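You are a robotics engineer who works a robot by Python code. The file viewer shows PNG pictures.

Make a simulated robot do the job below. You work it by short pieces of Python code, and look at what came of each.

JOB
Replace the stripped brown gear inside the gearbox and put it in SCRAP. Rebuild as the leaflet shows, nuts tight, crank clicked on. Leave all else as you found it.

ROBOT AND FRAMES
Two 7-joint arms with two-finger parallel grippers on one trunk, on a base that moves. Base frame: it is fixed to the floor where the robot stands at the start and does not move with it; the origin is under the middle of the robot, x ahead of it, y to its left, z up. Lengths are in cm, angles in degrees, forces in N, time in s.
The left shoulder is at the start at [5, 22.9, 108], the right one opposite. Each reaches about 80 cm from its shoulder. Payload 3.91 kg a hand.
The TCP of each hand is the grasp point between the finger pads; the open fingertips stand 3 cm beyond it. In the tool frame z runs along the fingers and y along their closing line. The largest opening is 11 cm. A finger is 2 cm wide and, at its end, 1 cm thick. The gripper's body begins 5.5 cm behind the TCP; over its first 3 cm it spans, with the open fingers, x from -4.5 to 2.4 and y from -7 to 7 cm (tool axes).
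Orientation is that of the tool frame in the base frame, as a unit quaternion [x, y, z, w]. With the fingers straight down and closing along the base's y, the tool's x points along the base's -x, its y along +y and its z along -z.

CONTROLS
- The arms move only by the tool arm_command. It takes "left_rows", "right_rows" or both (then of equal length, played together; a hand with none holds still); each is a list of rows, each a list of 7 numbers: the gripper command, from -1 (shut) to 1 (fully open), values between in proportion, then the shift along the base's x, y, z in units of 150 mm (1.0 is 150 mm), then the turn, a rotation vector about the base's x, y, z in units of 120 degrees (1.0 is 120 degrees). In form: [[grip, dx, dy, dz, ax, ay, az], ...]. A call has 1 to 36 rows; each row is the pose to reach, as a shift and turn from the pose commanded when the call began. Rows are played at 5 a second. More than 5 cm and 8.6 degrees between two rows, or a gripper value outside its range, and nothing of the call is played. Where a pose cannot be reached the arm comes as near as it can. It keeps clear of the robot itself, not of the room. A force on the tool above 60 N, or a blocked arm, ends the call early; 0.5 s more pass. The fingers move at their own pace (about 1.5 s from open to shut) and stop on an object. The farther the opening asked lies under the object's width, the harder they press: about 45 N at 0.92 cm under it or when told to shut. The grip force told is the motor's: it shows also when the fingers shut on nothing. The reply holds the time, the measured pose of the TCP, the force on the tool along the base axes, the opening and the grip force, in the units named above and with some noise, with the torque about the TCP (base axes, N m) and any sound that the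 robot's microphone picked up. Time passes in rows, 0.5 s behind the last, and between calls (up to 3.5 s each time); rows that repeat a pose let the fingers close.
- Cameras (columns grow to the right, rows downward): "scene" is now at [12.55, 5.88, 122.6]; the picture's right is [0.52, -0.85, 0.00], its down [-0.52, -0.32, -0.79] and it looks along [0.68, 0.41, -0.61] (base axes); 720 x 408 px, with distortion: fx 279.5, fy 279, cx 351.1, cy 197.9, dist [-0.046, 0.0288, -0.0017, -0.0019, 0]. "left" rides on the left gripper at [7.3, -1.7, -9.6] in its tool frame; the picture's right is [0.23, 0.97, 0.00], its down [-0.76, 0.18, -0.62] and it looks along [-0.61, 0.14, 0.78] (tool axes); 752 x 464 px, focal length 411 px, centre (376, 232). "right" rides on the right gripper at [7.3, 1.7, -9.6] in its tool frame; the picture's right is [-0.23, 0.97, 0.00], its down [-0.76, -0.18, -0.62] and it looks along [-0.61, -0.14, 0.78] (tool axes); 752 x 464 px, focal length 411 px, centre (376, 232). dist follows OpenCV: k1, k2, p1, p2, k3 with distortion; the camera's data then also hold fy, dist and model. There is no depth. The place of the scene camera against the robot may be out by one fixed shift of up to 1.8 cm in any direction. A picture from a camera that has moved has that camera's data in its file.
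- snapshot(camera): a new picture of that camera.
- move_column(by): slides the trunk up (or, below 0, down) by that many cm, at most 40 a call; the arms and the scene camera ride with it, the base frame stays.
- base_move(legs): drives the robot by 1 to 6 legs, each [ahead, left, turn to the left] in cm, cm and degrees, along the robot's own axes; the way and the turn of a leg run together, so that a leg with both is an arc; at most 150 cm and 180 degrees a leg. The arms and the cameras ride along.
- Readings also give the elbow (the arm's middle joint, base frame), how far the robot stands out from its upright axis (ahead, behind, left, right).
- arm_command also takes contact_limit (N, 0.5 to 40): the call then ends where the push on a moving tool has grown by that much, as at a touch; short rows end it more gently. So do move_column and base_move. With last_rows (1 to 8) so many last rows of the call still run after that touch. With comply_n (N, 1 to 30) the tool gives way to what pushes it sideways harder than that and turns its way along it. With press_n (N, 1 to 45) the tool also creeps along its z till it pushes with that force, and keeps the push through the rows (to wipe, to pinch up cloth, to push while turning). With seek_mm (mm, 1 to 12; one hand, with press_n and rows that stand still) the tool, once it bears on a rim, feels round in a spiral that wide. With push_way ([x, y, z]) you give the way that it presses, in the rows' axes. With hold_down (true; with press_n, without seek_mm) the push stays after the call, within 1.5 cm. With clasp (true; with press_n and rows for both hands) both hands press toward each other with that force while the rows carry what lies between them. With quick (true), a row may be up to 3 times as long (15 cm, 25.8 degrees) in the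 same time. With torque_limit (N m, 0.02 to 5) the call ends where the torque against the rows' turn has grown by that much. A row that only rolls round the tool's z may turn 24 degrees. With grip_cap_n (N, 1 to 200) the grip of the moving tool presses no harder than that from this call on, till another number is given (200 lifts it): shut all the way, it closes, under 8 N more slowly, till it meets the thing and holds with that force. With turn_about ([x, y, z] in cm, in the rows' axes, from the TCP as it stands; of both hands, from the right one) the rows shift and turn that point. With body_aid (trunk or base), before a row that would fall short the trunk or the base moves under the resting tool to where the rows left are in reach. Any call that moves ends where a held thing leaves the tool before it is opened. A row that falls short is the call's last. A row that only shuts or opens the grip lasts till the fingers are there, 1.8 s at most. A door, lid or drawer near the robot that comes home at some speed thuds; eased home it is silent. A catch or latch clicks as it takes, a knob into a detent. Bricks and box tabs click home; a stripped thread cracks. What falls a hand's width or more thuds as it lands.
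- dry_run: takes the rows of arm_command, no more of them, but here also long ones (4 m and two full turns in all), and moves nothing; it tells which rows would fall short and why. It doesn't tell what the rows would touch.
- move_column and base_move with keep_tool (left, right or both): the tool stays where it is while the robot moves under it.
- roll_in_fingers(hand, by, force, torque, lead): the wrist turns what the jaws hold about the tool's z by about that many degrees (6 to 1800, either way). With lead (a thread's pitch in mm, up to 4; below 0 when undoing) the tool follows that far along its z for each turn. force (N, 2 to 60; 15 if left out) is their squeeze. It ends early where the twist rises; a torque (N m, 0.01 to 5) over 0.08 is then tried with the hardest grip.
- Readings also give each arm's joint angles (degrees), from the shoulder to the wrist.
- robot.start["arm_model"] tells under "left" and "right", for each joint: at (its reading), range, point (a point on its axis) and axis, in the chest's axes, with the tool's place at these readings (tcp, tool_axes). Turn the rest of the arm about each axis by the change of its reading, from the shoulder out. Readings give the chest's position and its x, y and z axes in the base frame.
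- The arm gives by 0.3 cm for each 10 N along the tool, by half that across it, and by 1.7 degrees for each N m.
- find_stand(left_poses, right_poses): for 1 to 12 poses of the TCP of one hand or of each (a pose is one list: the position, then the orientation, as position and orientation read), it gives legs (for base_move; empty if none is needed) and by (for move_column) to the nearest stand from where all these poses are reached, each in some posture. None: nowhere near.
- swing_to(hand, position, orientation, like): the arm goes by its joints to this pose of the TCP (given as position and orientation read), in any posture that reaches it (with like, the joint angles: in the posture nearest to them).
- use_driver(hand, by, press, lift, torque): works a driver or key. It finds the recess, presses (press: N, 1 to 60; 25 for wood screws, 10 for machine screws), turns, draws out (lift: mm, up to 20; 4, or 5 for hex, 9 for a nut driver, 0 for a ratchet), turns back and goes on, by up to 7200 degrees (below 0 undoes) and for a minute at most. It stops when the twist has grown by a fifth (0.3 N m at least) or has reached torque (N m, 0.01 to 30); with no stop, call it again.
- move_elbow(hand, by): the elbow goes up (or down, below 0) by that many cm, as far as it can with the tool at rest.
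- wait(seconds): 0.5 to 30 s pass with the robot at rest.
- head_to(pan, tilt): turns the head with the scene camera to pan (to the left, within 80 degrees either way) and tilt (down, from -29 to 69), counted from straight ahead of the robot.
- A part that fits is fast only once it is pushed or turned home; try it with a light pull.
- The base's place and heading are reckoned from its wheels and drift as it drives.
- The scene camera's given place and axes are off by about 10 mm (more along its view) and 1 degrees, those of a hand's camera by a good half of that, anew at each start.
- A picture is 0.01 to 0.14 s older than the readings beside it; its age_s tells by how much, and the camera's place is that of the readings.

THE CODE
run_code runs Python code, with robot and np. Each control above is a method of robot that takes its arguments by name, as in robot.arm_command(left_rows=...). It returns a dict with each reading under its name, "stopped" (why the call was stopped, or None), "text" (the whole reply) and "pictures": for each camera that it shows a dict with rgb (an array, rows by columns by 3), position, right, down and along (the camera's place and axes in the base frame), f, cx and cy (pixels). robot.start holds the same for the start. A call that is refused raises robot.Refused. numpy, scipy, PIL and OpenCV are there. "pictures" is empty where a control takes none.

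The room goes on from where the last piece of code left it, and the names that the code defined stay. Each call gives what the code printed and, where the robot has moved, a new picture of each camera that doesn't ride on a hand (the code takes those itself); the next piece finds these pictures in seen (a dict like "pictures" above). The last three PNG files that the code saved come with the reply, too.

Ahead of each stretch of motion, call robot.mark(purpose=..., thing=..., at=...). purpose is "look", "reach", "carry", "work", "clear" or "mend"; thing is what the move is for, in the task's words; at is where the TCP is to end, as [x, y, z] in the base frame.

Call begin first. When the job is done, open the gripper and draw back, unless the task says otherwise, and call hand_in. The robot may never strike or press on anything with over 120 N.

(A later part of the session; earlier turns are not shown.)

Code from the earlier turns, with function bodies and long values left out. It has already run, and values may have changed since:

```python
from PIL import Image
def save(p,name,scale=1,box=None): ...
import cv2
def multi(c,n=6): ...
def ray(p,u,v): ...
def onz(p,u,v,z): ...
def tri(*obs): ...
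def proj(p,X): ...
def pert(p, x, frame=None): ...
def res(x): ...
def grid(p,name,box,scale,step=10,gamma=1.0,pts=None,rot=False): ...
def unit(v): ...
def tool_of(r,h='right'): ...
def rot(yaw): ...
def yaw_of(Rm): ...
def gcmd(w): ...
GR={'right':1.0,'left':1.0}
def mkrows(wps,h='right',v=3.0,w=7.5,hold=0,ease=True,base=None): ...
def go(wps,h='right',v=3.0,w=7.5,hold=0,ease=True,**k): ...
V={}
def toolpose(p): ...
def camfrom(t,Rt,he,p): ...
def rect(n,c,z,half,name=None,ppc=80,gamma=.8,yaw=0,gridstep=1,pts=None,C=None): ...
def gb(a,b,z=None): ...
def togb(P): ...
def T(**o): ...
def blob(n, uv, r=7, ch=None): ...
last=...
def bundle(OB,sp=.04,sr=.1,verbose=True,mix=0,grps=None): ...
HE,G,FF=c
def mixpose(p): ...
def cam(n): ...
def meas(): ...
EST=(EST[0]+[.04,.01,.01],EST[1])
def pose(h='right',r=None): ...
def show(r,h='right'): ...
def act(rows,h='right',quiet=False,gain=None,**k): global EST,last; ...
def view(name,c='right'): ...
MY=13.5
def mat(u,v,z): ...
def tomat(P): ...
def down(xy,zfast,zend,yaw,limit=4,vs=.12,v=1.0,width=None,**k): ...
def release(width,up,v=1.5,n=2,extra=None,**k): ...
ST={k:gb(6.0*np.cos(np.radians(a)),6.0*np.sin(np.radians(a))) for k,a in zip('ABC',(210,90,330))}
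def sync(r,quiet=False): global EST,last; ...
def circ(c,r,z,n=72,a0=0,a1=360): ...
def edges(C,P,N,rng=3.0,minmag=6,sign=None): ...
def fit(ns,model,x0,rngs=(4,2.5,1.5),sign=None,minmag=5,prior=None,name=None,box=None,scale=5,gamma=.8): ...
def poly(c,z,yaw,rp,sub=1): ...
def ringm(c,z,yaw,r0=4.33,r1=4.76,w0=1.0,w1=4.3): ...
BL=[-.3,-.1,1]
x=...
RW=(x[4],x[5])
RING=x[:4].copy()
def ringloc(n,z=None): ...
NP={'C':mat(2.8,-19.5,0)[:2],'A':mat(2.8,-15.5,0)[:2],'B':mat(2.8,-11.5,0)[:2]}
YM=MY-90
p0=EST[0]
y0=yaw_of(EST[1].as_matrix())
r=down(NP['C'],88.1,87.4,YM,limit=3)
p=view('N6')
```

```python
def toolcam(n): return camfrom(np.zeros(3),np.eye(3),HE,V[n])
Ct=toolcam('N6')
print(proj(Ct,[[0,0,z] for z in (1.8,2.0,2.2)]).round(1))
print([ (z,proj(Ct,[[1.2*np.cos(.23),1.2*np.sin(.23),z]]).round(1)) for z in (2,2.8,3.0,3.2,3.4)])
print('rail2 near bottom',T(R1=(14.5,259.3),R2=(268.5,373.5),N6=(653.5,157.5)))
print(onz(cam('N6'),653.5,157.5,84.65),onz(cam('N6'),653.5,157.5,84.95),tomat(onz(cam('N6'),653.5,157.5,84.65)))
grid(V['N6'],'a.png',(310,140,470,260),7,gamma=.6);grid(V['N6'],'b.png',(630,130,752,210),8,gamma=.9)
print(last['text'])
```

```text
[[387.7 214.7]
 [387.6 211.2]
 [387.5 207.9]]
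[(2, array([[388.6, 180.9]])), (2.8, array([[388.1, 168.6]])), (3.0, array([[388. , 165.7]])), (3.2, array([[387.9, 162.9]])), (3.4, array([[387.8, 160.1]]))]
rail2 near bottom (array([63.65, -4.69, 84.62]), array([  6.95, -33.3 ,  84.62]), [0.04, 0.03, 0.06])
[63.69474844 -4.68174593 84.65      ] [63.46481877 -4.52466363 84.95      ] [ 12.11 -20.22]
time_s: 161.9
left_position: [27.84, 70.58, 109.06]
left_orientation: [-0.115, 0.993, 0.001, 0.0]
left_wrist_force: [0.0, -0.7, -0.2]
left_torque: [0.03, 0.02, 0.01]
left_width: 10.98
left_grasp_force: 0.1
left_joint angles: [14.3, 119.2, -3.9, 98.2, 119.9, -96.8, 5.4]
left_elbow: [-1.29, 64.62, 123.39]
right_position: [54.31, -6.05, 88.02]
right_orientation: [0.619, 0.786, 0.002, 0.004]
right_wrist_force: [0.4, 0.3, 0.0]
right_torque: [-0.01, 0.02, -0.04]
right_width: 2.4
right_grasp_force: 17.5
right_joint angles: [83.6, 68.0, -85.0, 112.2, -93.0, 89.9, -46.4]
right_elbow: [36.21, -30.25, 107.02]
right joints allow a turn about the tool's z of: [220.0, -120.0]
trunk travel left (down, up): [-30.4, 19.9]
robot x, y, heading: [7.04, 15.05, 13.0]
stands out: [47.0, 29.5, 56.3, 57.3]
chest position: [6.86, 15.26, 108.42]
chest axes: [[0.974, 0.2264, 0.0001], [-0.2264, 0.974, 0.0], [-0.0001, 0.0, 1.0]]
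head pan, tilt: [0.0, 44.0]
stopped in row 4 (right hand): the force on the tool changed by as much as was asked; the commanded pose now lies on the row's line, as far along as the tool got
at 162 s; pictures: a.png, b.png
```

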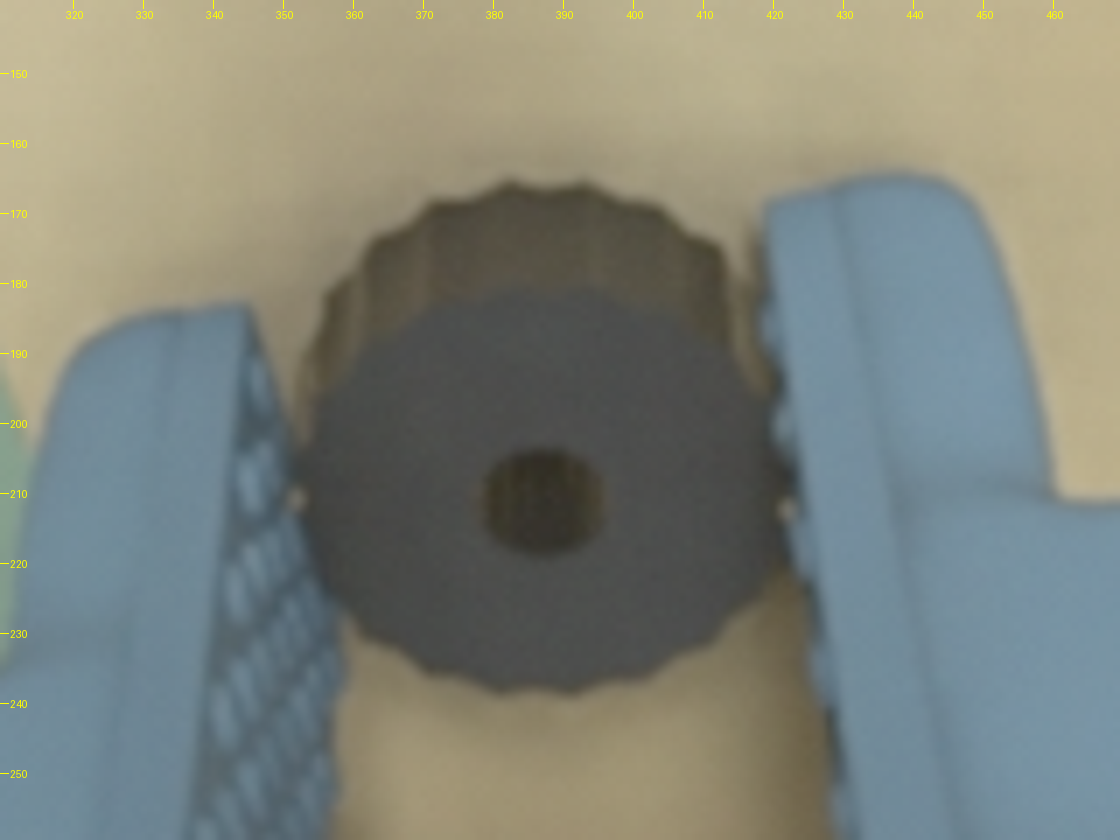

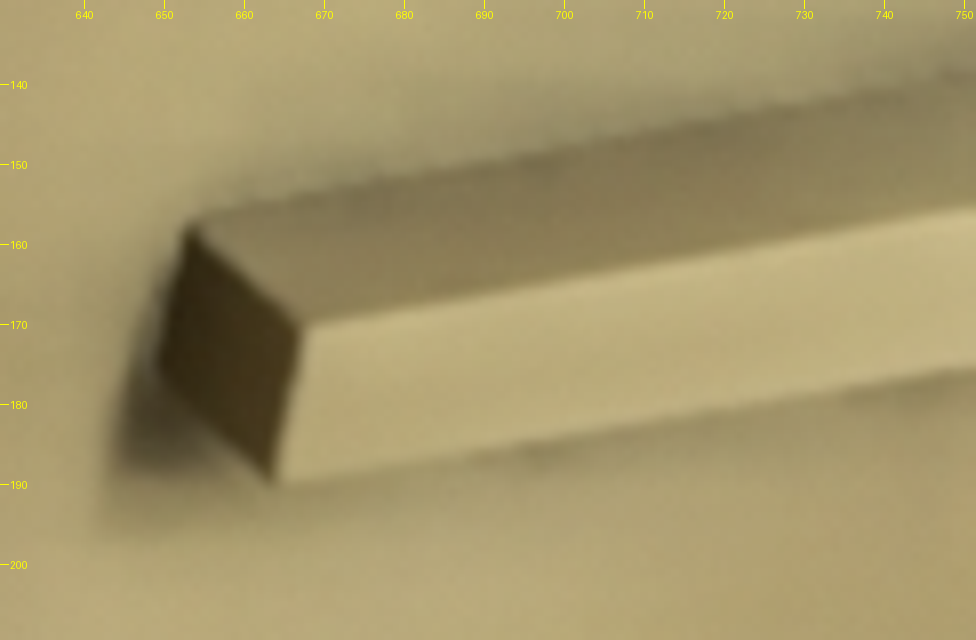

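```python
PARK={'C':(EST[0].copy(),EST[1])}
robot.mark(purpose='clear',thing='far nut',at=list(EST[0]+[0,0,2.5]))
act(release(3.6,2.5,v=1.5))
p=view('N7');save(p,'a.png',1)
robot.mark(purpose='reach',thing='near nut',at=[*ST['A'],92.5])
go([([53,0,94],YM),([49,18,96.5],-83),([*ST['A'],95],-83,3.8,2)],v=4)
p=view('N8');save(p,'b.png',2);print(ringloc('N8'))
```

```text
meas-exp [ 0.01  0.09 -0.06] [0.03 0.01 0.01] t 163.8 pos [54.41 -6.07 90.52] gb [ -2.39 -33.61] yaw -76.5 tilt [ 0.45 -0.18] F [-0.5, -0.5, -0.3] T [0.0, -0.04, 0.01] w 3.61 g 0.0 j7 -46.4 ch 108.42 stop None {}
meas-exp [-0.12  0.05  0.07] [ 0.15  0.1  -0.18] t 166.5 pos [48.01 24.03 95.04] gb [-5.27 -2.96] yaw -83.1 tilt [-0.06  0.09] F [0.2, 0.6, -0.2] T [0.01, 0.0, 0.02] w 3.68 g 0.0 j7 -3.2 ch 108.53 stop None {}
(array([-0.02210937, -0.03091923,  0.08318839, -0.0018442 ]), (88, 0.09))
at 167 s; pictures: scene, a.png, b.png
```

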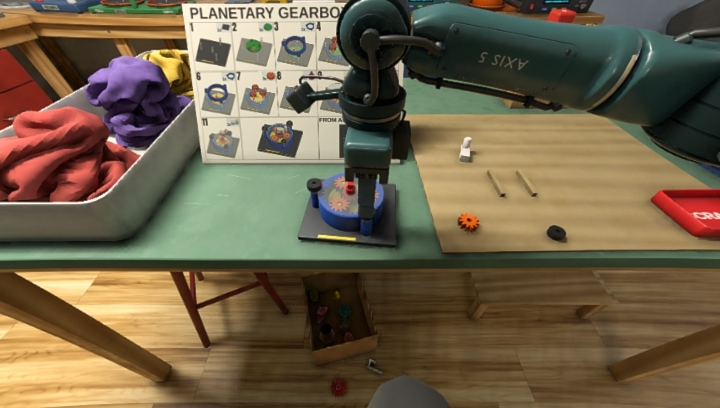

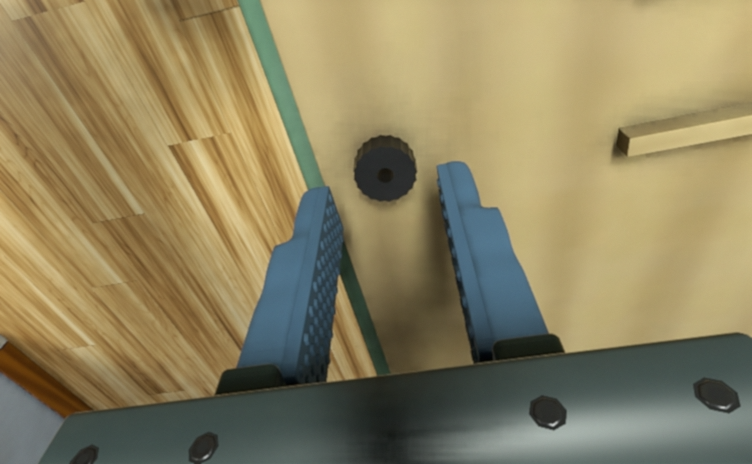

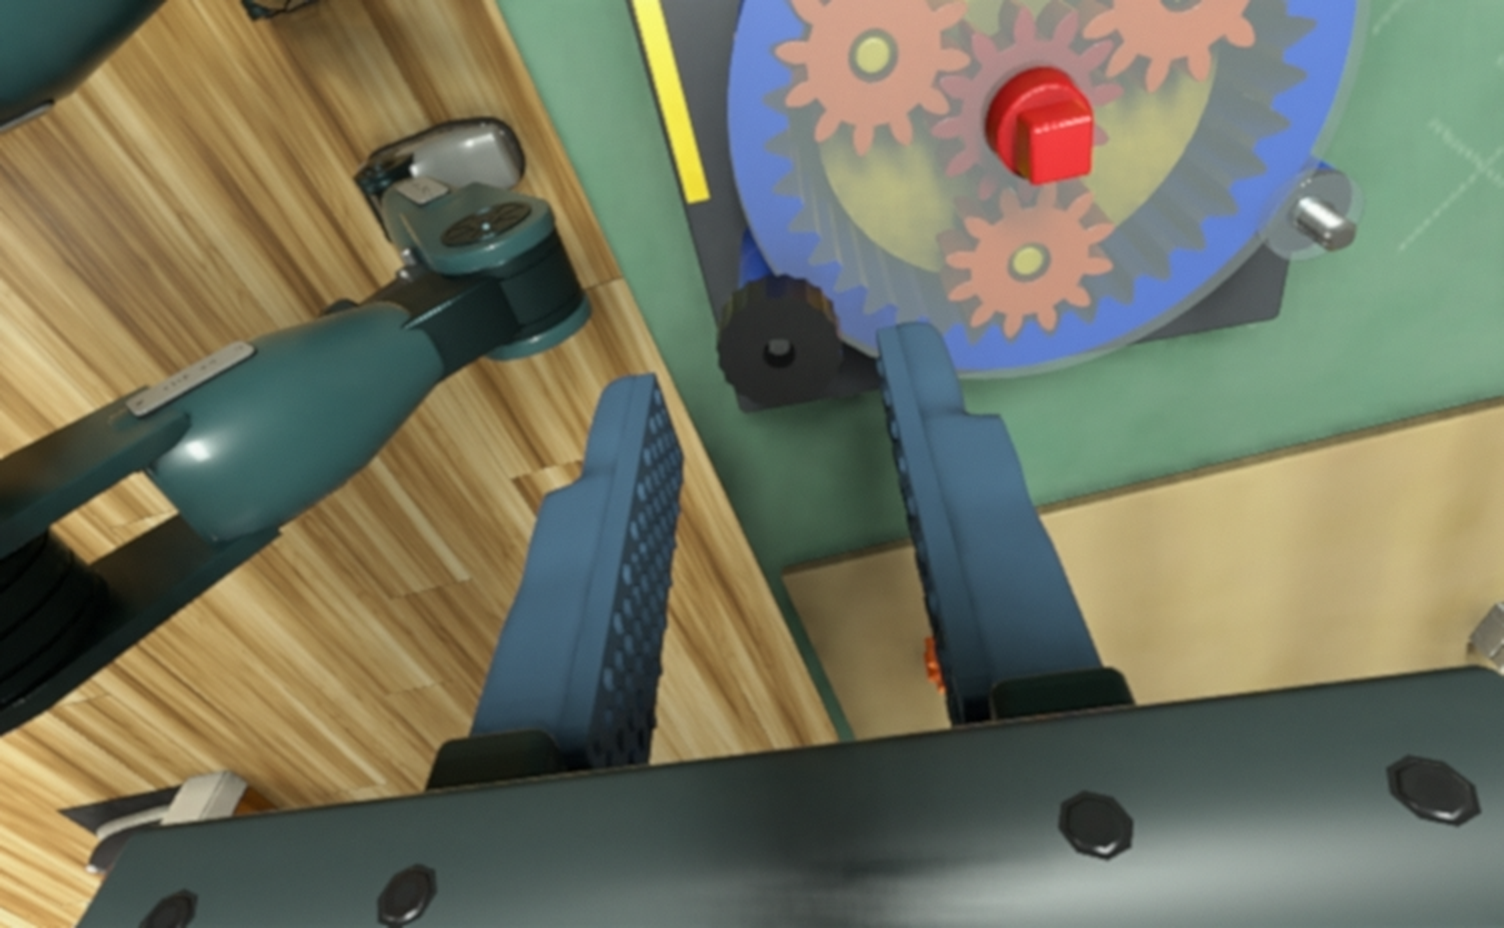

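```python
CEN=RING[:2].copy();GY=RING[3]
ST={k:gb(6.0*np.cos(np.radians(a)),6.0*np.sin(np.radians(a))) for k,a in zip('ABC',(210,90,330))}
def correct(n,z=None,d=None):
    global EST
    if d is None: d,q=ringloc(n,z);print('corr',d.round(3),q)
    t,Rt=V[n]['pose'];V[n]['pose']=(t-d[:3],Rt);EST=(EST[0]-d[:3],EST[1])
correct('N8')
C=cam('N8');print(togb(onz(C,389.3,175.8,90.5)),togb(ST['A']))
def undo(k):
    robot.mark(purpose='work',thing={'A':'near nut','B':'left nut','C':'far nut'}[k],at=[*ST[k],93.3])
    for i in range(3):
        r=robot.roll_in_fingers(hand='right',by=-1800,force=15,torque=1.0,lead=-1.0);sync(r)
        if r['stopped']: break
    return r
go([([*ST['A'],92.5],-83,3.3)],v=1,contact_limit=5)
r=undo('A')
p=view('N9');save(p,'a.png',2);print(ringloc('N9'))
```

```text
corr [-0.022 -0.031  0.083 -0.002] (88, 0.09)
[-5.18 -2.98 90.5 ] [-5.2 -3. ]
meas-exp [ 0.01 -0.01  0.  ] [0.15 0.2  0.42] t 168.1 pos [48.12 23.98 92.5 ] gb [-5.19 -3.  ] yaw -82.9 tilt [-0.06  0.04] F [0.4, 0.1, -0.4] T [-0.02, 0.03, 0.0] w 3.3 g 0.1 j7 -4.0 ch 108.53 stop None {}
t 242.4 pos [48.08 23.94 92.73] gb [-5.24 -3.04] yaw 57.7 tilt [-0.56 -0.53] F [0.7, 0.0, -0.4] T [0.01, 0.0, 0.02] w 3.82 g 0.1 j7 -144.5 ch 108.52 stop None {'right_mean force': [-0.16, -0.3, -0.09], 'fingers rolled': -1040.0, 'strokes': 7}
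t 284.8 pos [48.05 23.94 93.36] gb [-5.27 -3.03] yaw 58.1 tilt [-0.17 -0.68] F [0.1, 0.1, -0.1] T [0.0, 0.01, 0.01] w 2.43 g 12.9 j7 -144.5 ch 108.52 stop it has come off its thread and is still held {'fingers rolled': -540.0, 'strokes': 4}
(array([-0.0522385 , -0.02908914, -0.02872416,  0.06217781]), (61, 0.09))
at 285 s; pictures: scene, a.png
```

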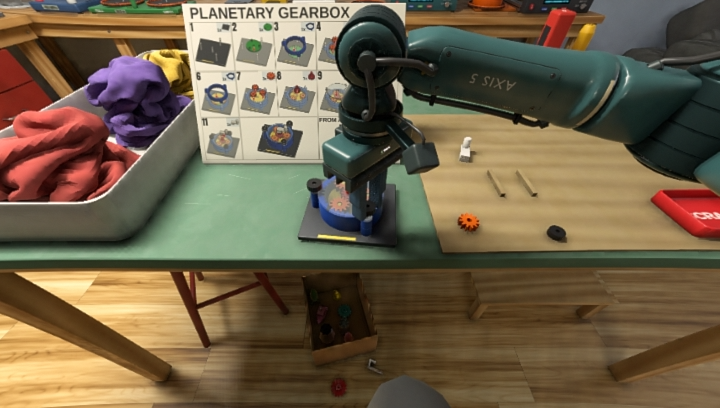

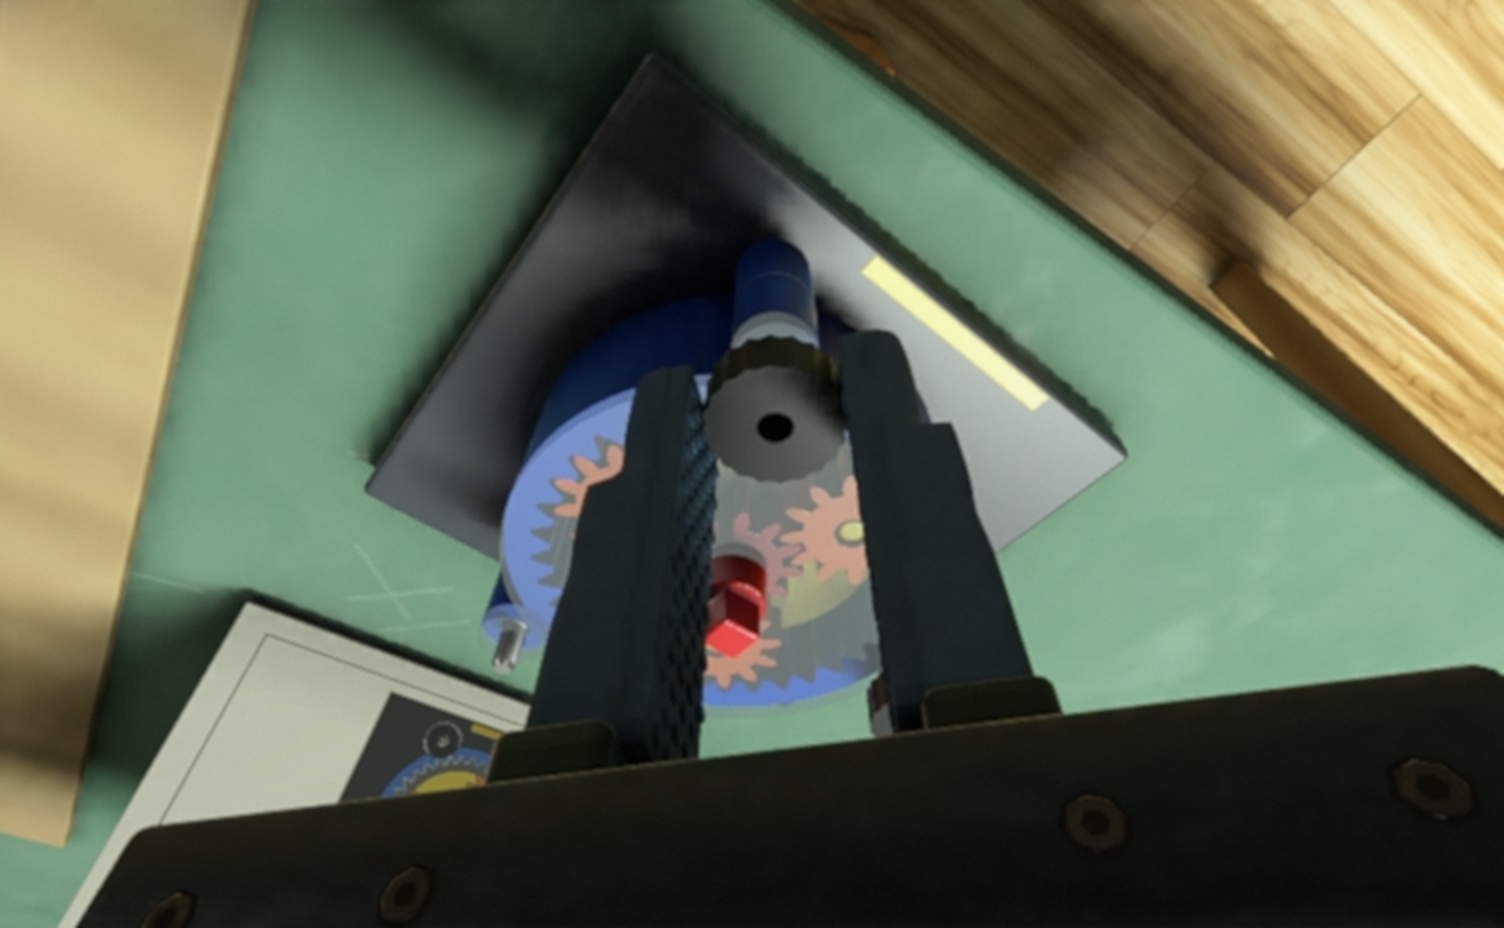

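```python
NM={'A':'near nut','B':'left nut','C':'far nut'}
def park_nut(k,via=None):
    robot.mark(purpose='carry',thing=NM[k],at=[*NP[k],88])
    GR['right']=gcmd(2.42-.4)
    p0=EST[0];y0=yaw_of(EST[1].as_matrix())
    go([(p0+[0,0,1.5],y0,None,1.2),(p0+[0,-3.5,3.3],y0-25)]+(via or [])+[([*(NP[k]+[0,3]),92.5],YM+8),([*NP[k],88.8],YM,None,2)],v=3.5,w=8.3)
    r=down(NP[k],88.3,87.55,YM,limit=3)
    PARK[k]=(EST[0].copy(),EST[1])
    view('P'+k)
    return r
r=park_nut('A')
if r['stopped'] and abs(EST[0][2]-88)<.25:
    robot.mark(purpose='reach',thing='left nut',at=[*ST['B'],92.5])
    act(release(3.6,2.8,v=1.5,extra=[([52.5,6,95],YM),([52,28,97],-83),([*ST['B'],95],-83,3.8,2)],v2=None) if False else release(3.6,2.8,v=1.5,extra=[([52.5,6,95],YM,None,4),([52,28,97],-83,None,4),([*ST['B'],95],-83,3.8,2)]))
    p=view('N10');save(p,'a.png',2);print(ringloc('N10'))
```

```text
meas-exp [-0.03 -0.12 -0.1 ] [-0.06  0.19 -0.15] t 289.2 pos [53.52 -2.34 88.74] gb [ -2.87 -29.77] yaw -76.6 tilt [-0.11 -0.04] F [-1.1, -0.3, -0.4] T [0.02, -0.01, -0.01] w 2.37 g 17.1 j7 -40.0 ch 109.08 stop None {}
meas-exp [0.07 0.13 0.41] [-0.    0.05 -0.  ] t 291.1 pos [53.61 -2.14 87.96] gb [ -2.76 -29.58] yaw -76.5 tilt [-0.05 -0.  ] F [0.1, -0.9, 0.3] T [0.02, 0.01, 0.03] w 2.37 g 17.5 j7 -39.8 ch 109.08 stop stopped in row 7 (right hand): the force on the tool changed by as much as was asked; the commanded pose now lies on the row's line, as far along as the tool got {'stopped in row 7 (right hand)': "the force on the tool changed by as much as was asked; the commanded pose now lies on the row's line, as far along as the tool got"}
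meas-exp [ 0.06 -0.11 -0.06] [0.18 0.1  0.03] t 295.4 pos [52.28 33.46 94.96] gb [0.03 5.93] yaw -83.0 tilt [-0.06  0.11] F [0.4, -0.2, 0.4] T [0.0, 0.01, 0.0] w 3.73 g 0.0 j7 -14.8 ch 109.71 stop None {}
(array([-0.05354439,  0.00605764,  0.14781232,  0.07347405]), (45, 0.15))
at 295 s; pictures: scene, a.png
```

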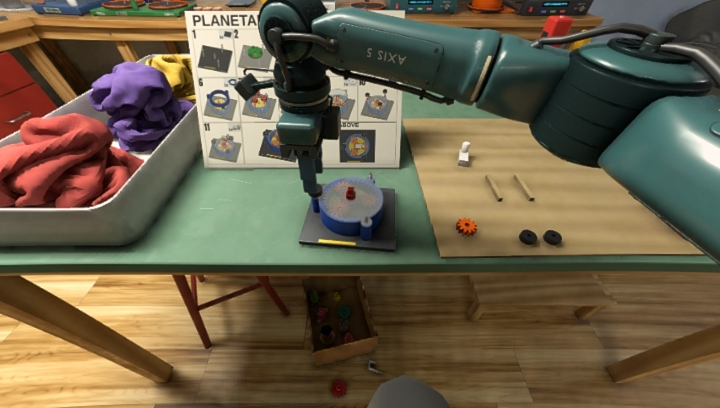

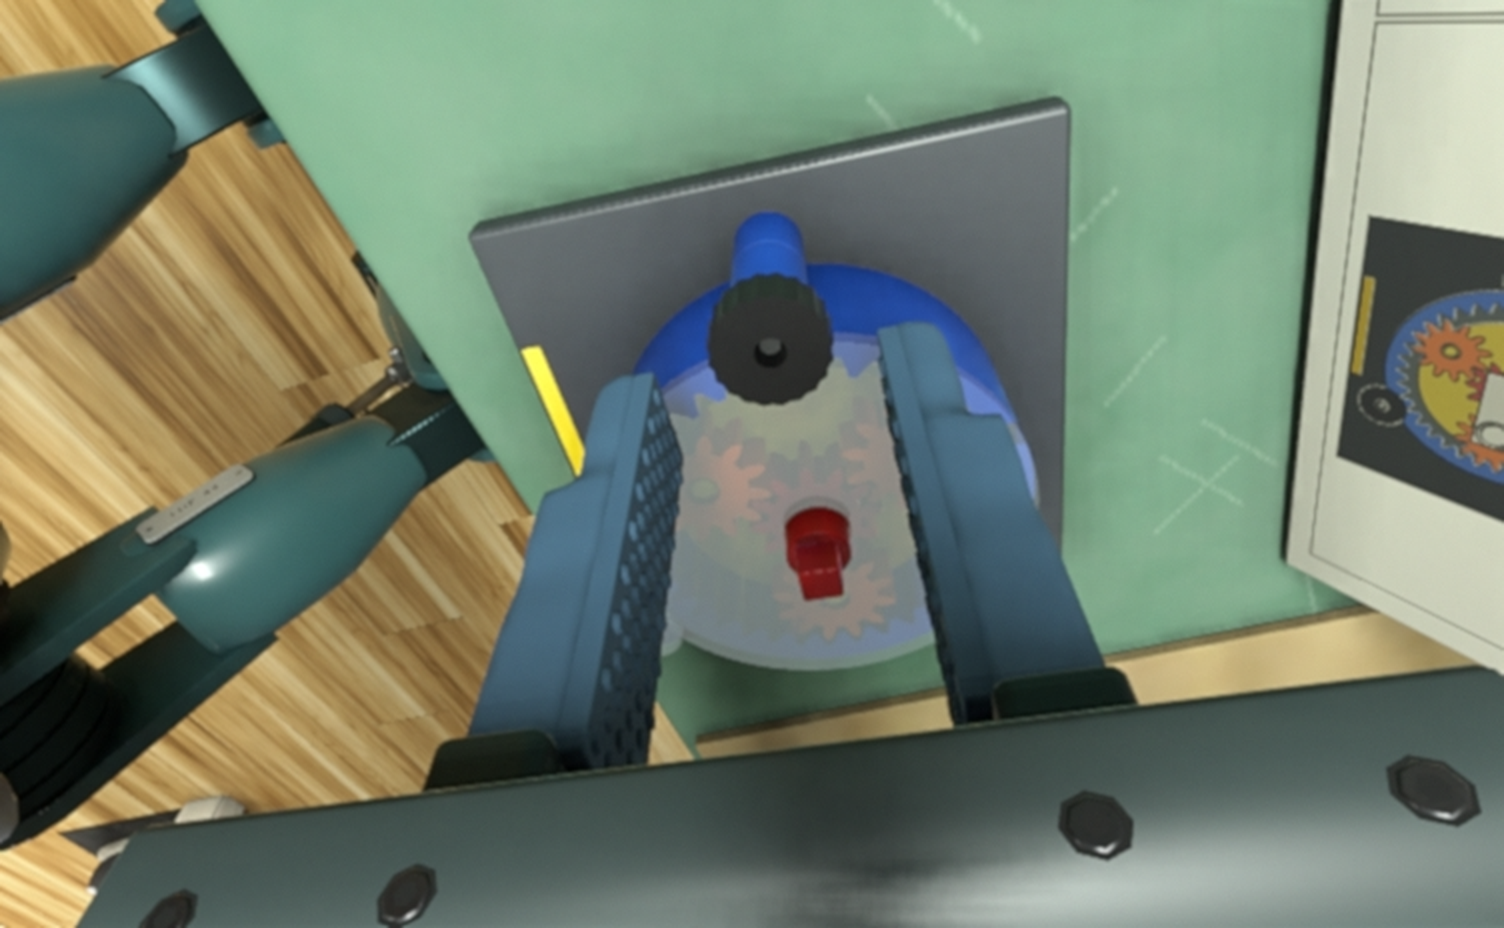

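```python
C=cam('N10');P=onz(C,384.7,175.2,90.5);print(togb(P))
go([([*((P[:2]+ST['B'])/2),92.5],-83,3.3)],v=1,contact_limit=5)
view('N11')
r=undo('B')
p=view('N12');save(p,'a.png',2);print(ringloc('N12'))
```

```text
[-5.00e-02  5.93e+00  9.05e+01]
meas-exp [ 0.11 -0.04 -0.06] [-0.27 -0.05  0.14] t 297.2 pos [52.25 33.47 92.48] gb [0.01 5.95] yaw -83.0 tilt [ 0.01 -0.08] F [0.5, 0.8, -0.6] T [0.06, -0.02, 0.01] w 3.32 g 0.0 j7 -14.7 ch 109.71 stop None {}
t 370.6 pos [52.25 33.51 92.72] gb [0.01 5.98] yaw 47.6 tilt [-0.26  0.79] F [0.1, -0.4, 0.8] T [-0.04, -0.01, 0.0] w 3.82 g 0.1 j7 -145.2 ch 109.71 stop None {'right_mean force': [0.17, -0.06, 0.1], 'fingers rolled': -1030.0, 'strokes': 7}
t 413.5 pos [52.22 33.49 93.36] gb [-0.02  5.97] yaw 47.6 tilt [-0.42  0.96] F [-0.6, 0.4, -0.5] T [0.02, 0.0, 0.0] w 2.44 g 13.0 j7 -145.3 ch 109.71 stop it has come off its thread and is still held {'fingers rolled': -540.0, 'strokes': 4}
(array([-0.01696703,  0.00229198, -0.0046588 ,  0.0347375 ]), (74, 0.17))
at 413 s; pictures: scene, a.png
```

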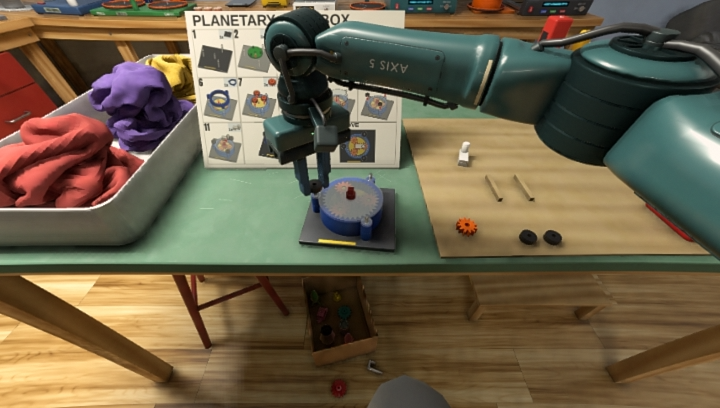

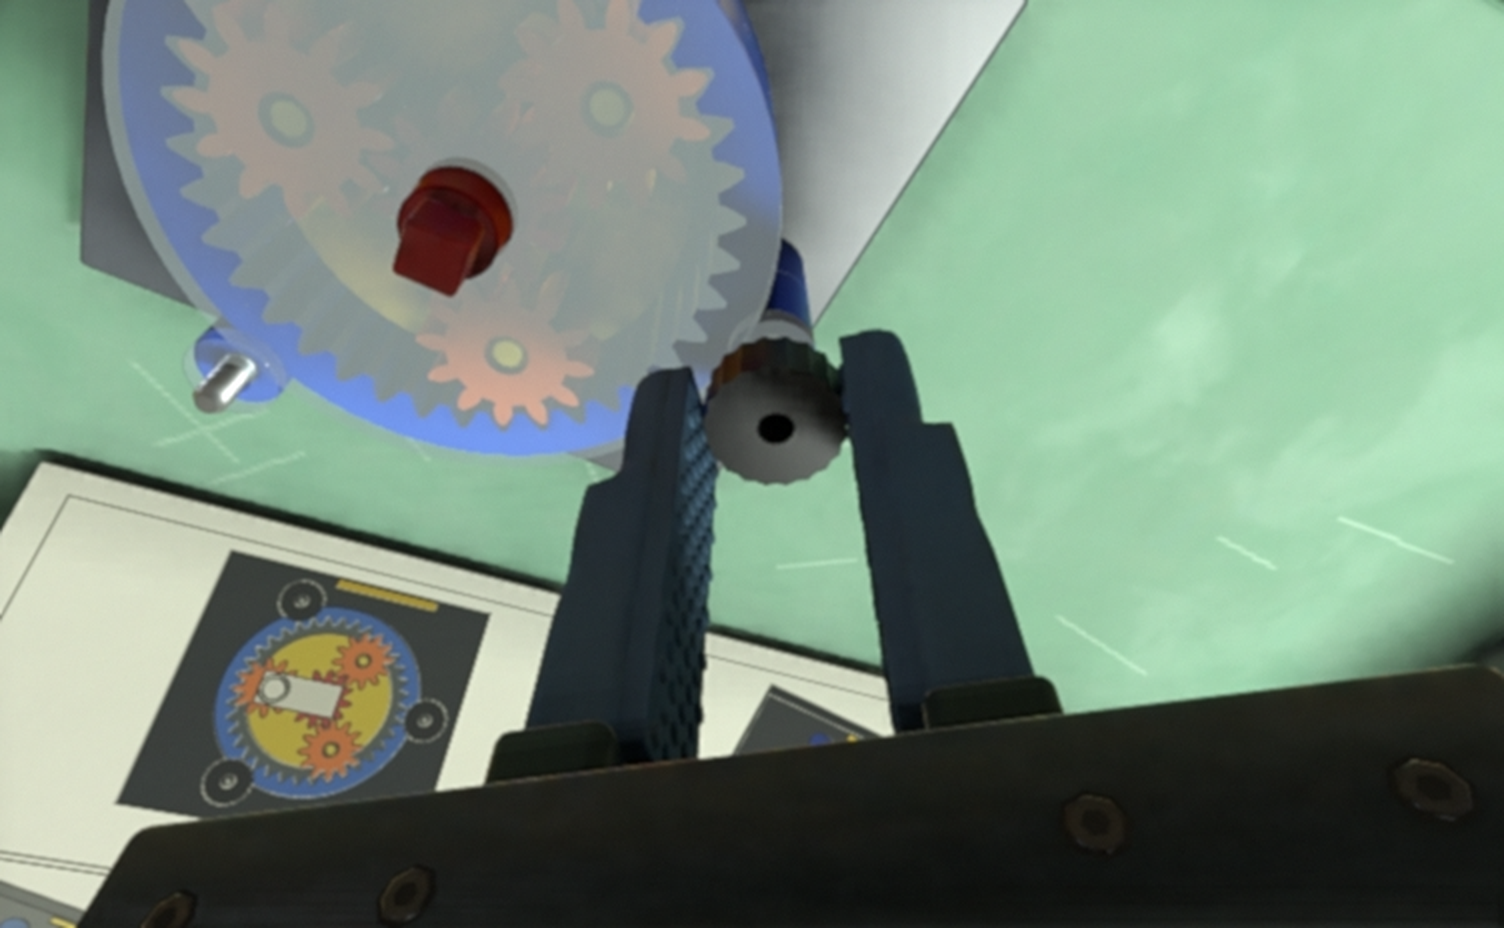

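```python
r=park_nut('B',via=[([52,18,96.5],-20)])
YC=GY-90
if r['stopped'] and abs(EST[0][2]-88)<.3:
    robot.mark(purpose='reach',thing='clear cover',at=[*CEN,91.7])
    act(release(3.6,2.8,v=1.5,extra=[([52.5,9,95],YM,6,4),([53,22,97],YC,10.5,4),([*CEN,95],YC,11,2)]))
    p=view('C1');save(p,'a.png',2);correct('C1')
```

```text
meas-exp [ 0.02 -0.19 -0.01] [ 0.05 -0.01  0.11] t 417.8 pos [52.62  1.51 88.79] gb [ -3.32 -25.84] yaw -76.4 tilt [0.   0.03] F [-0.3, -1.0, -0.6] T [0.02, -0.02, 0.03] w 2.43 g 17.8 j7 -33.5 ch 109.9 stop None {}
meas-exp [0.03 0.05 0.35] [0.13 0.01 0.13] t 419.6 pos [52.63  1.67 87.9 ] gb [ -3.29 -25.69] yaw -76.4 tilt [-0.01  0.13] F [-0.9, -0.4, 0.4] T [0.03, 0.0, 0.02] w 2.43 g 17.8 j7 -33.4 ch 109.9 stop stopped in row 7 (right hand): the force on the tool changed by as much as was asked; the commanded pose now lies on the row's line, as far along as the tool got {'stopped in row 7 (right hand)': "the force on the tool changed by as much as was asked; the commanded pose now lies on the row's line, as far along as the tool got"}
meas-exp [-0.09 -0.05 -0.1 ] [-0.38  0.15  0.04] t 423.2 pos [52.87 27.54 94.94] gb [-0.06 -0.02] yaw -83.3 tilt [-0.09 -0.23] F [-0.8, 0.4, 0.3] T [0.02, 0.01, 0.0] w 10.99 g 0.0 j7 -13.1 ch 109.95 stop None {}
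corr [-0.064 -0.04   0.001  0.019] (144, 0.09)
at 423 s; pictures: scene, a.png
```

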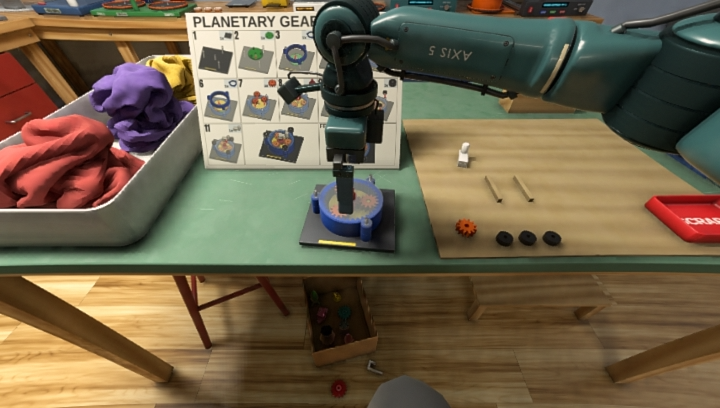

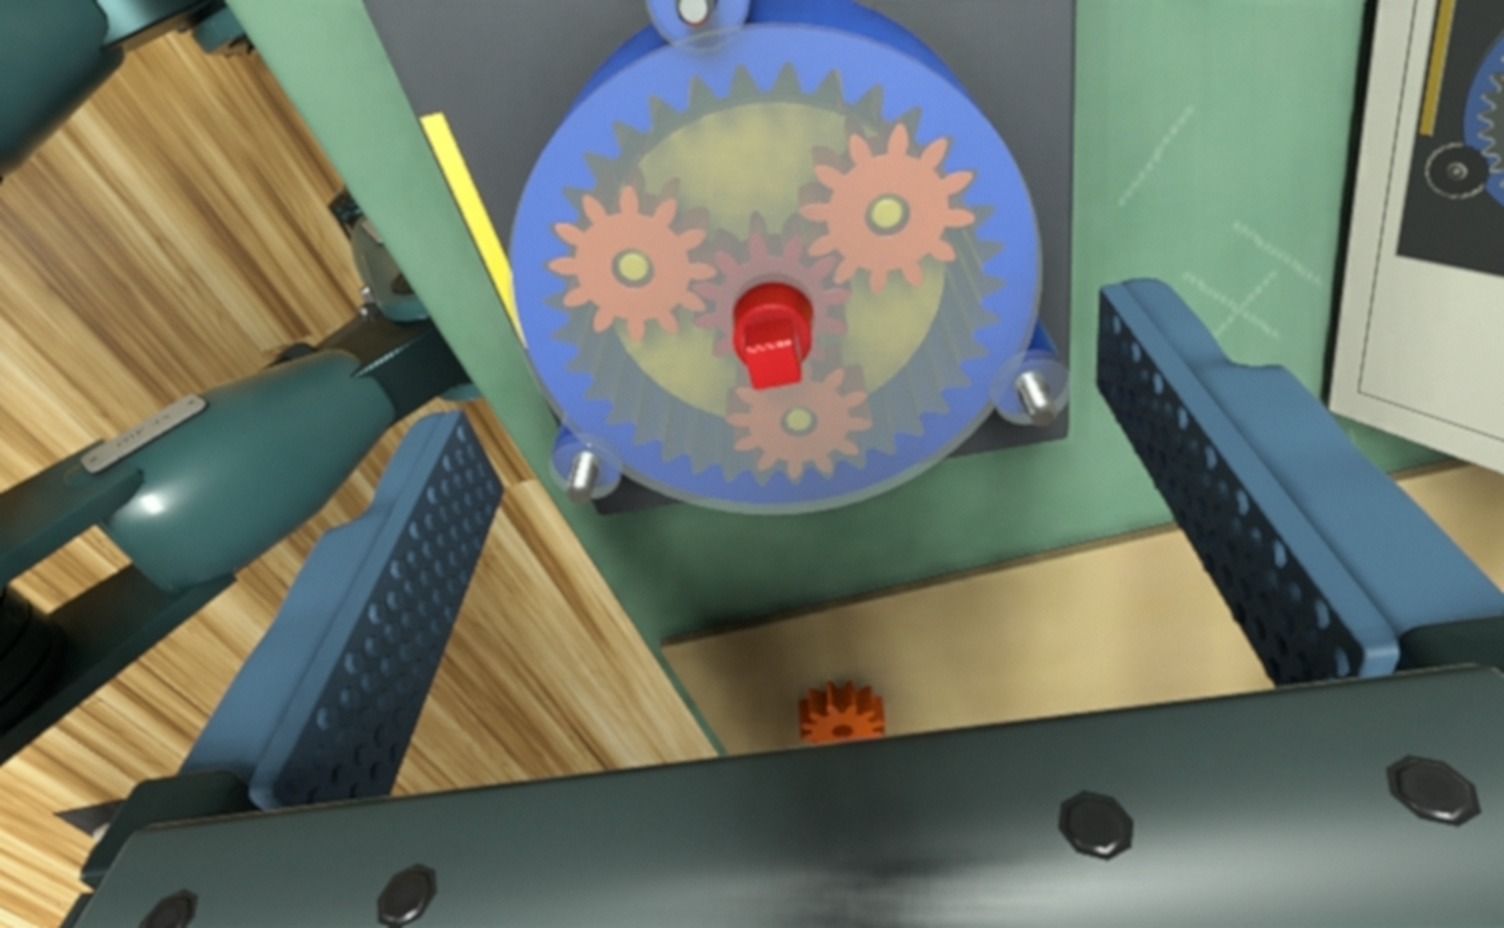

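```python
for n in ('R1','R2','R3','R4','N1','N2','N3','N5','N9','N12'):
    d,q=ringloc(n)
    t,Rt=V[n]['pose'] if 'pose' in V[n] else mixpose(V[n]);V[n]['pose']=(t-d[:3],Rt)
def polar(n,z,r0,r1,name,a0=0,a1=360,c=None,ppc=200,ppd=4,gamma=.8):
    from PIL import ImageDraw
    c=CEN if c is None else c
    rr=np.arange(r1,r0,-1/ppc);aa=np.radians(np.arange(a0,a1,1/ppd)+GY);A,Rr=np.meshgrid(aa,rr)
    X=np.stack([c[0]+Rr*np.cos(A),c[1]+Rr*np.sin(A),np.full_like(A,z)],-1);C=cam(n)
    uv=proj(C,X.reshape(-1,3)).reshape(*A.shape,2).astype(np.float32)
    im=cv2.remap(C['rgb'],uv[...,0],uv[...,1],cv2.INTER_CUBIC);im=Image.fromarray((255*(im/255.)**gamma).astype(np.uint8));d=ImageDraw.Draw(im)
    for r_ in np.arange(np.ceil(r0*10)/10,r1,.1):
        for a in range(a0,a1,30): d.line([((a-a0)*ppd,(r1-r_)*ppc),((a-a0)*ppd+5,(r1-r_)*ppc)],fill=(255,0,0))
        d.text((8,(r1-r_)*ppc-5),'%.1f'%r_,fill=(255,255,0))
    for a in range(a0,a1,30): d.text(((a-a0)*ppd,0),str(a),fill=(255,255,0))
    return im
ims=[polar(n,z,4.9,5.9,None) for n,z in (('C1',88.857),('C1',89.157),('R2',88.857),('R2',89.157),('N3',88.857),('N3',89.157))]
W=Image.new('RGB',(ims[0].width,sum(i.height+4 for i in ims)));y=0
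for i in ims: W.paste(i,(0,y));y+=i.height+4
W.save('a.png')
grid(V['C1'],'b.png',(470,140,570,240),11,gamma=.8);grid(V['C1'],'c.png',(340,120,440,220),11,gamma=.8)
```

```text
at 423 s; pictures: a.png, b.png, c.png
```

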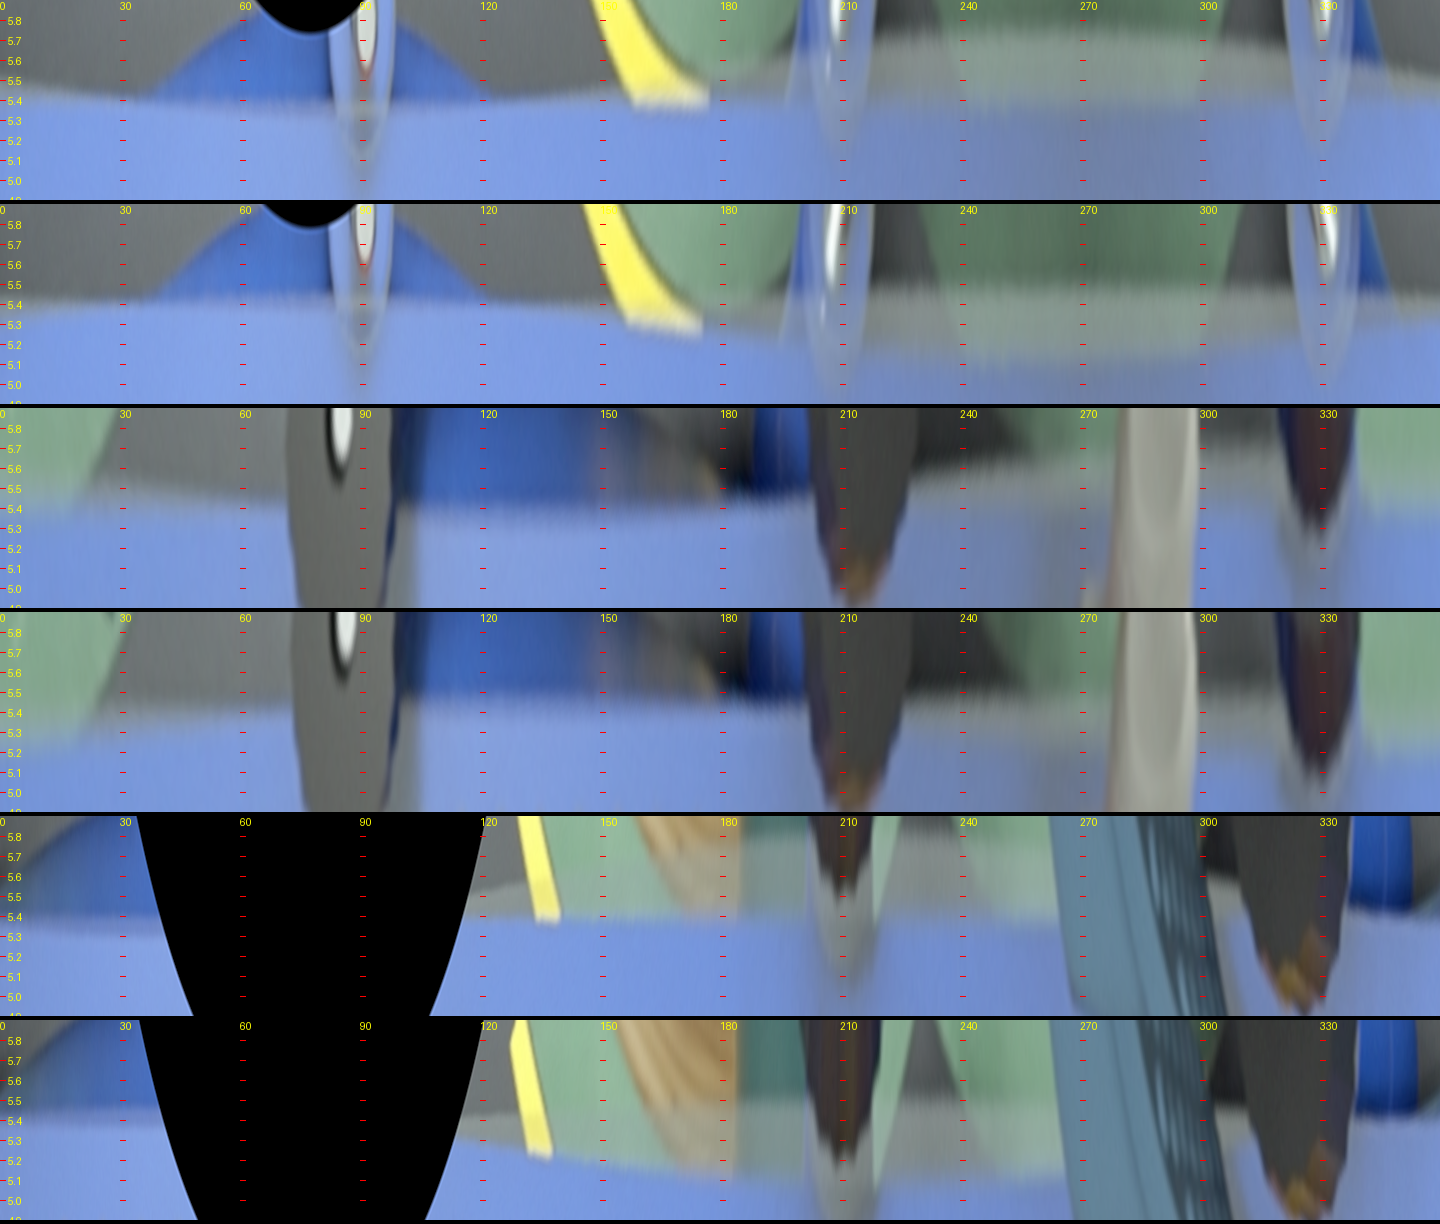

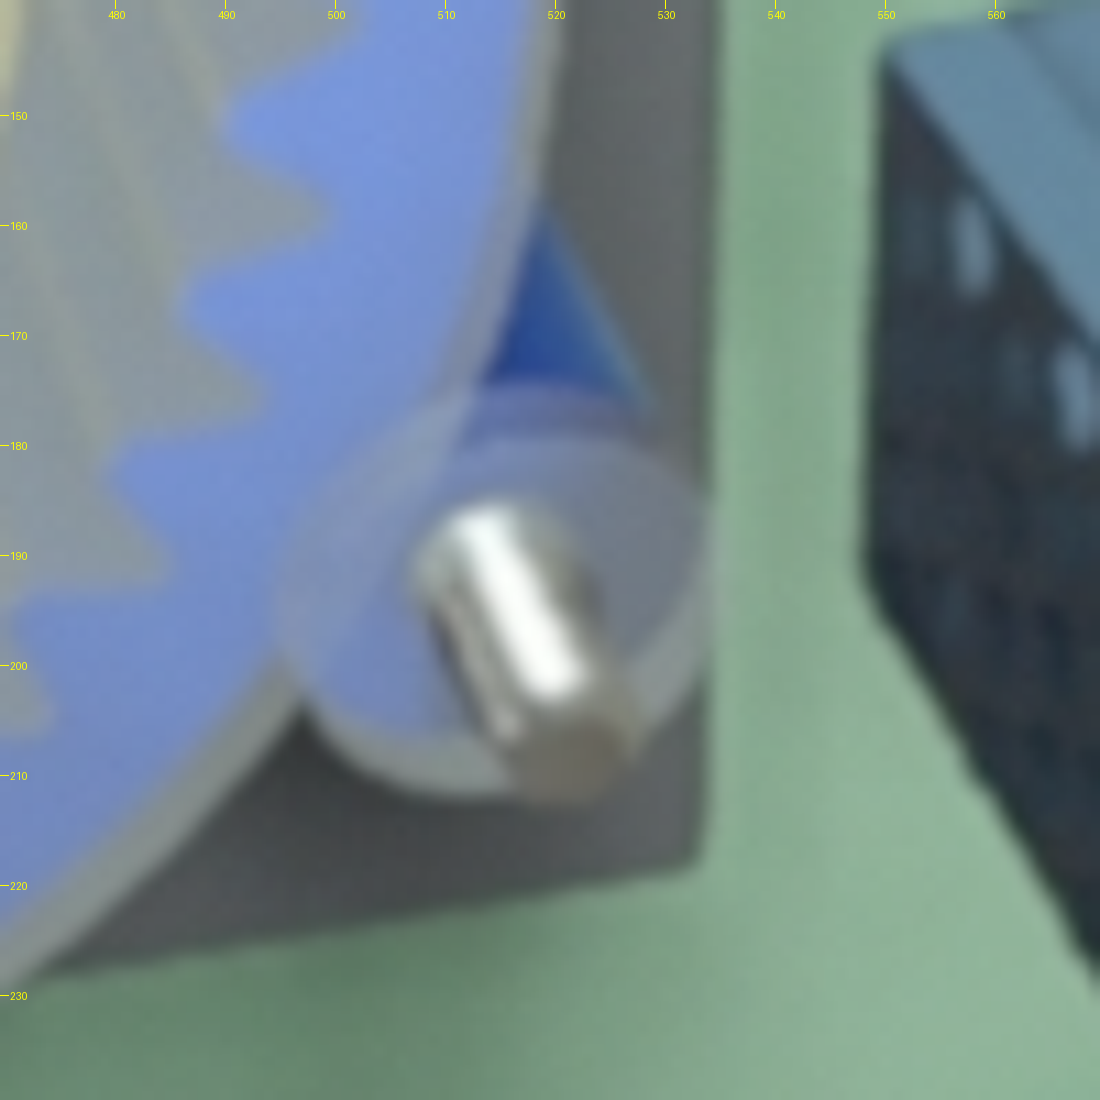

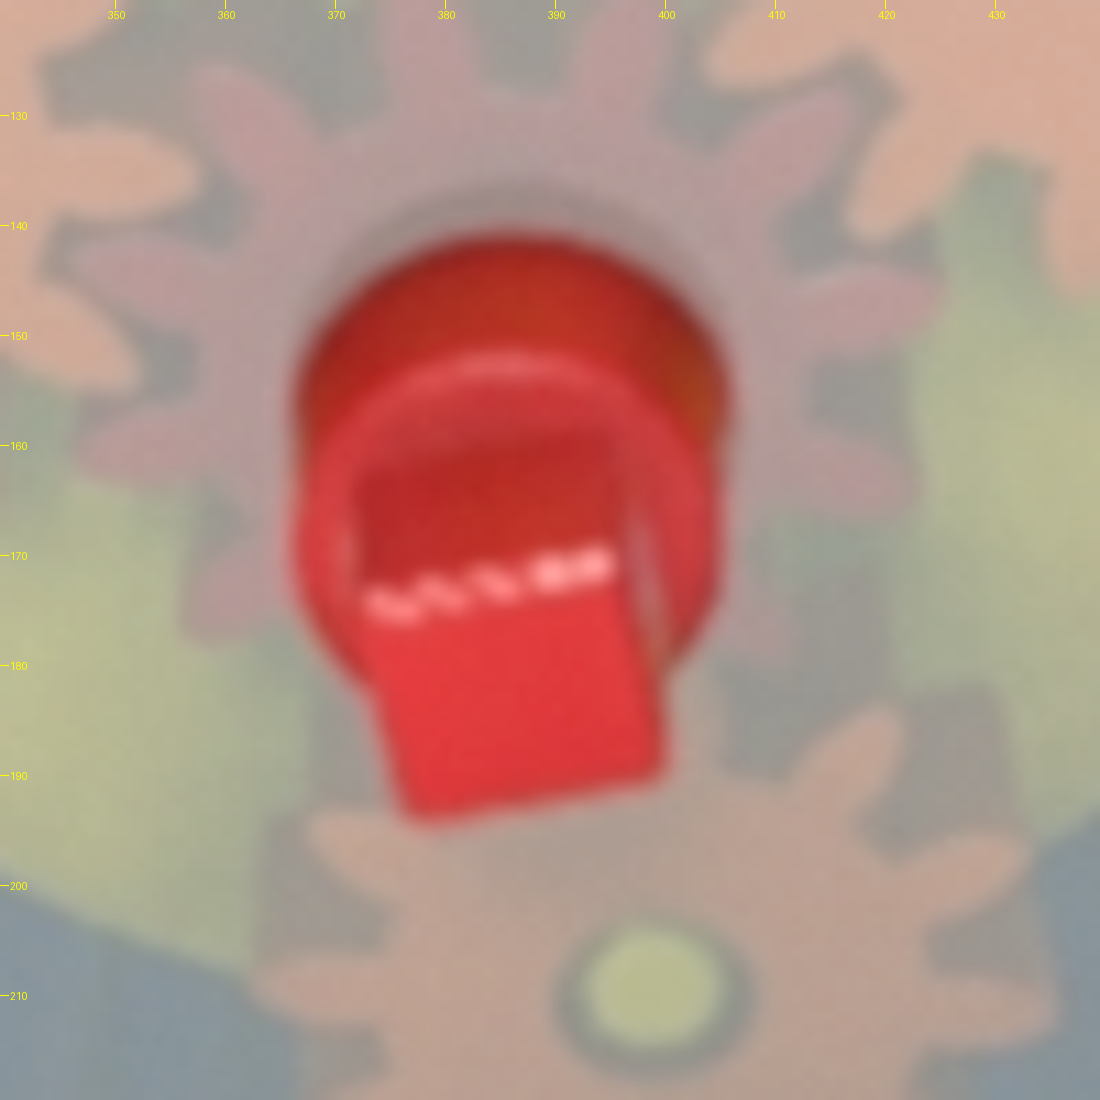

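```python
go([([*CEN,92.3],YC,11)],v=1.2,hold=1)
p=view('C2');correct('C2');show(last);save(p,'a.png',2)
```

```text
meas-exp [-0.06 -0.05  0.12] [ 0.35 -0.28 -0.04] t 424.4 pos [52.91 27.55 92.34] gb [-0.02 -0.01] yaw -83.4 tilt [0.08 0.1 ] F [0.2, -0.2, 0.1] T [-0.02, 0.0, -0.03] w 10.99 g 0.1 j7 -12.5 ch 109.95 stop None {}
corr [-0.017 -0.03  -0.042  0.034] (137, 0.12)
t 424.4 pos [52.93 27.58 92.38] gb [0.   0.02] yaw -83.4 tilt [0.08 0.1 ] F [0.2, -0.2, 0.1] T [-0.02, 0.0, -0.03] w 10.99 g 0.1 j7 -12.5 ch 109.95 stop None {}
at 424 s; pictures: scene, a.png
```

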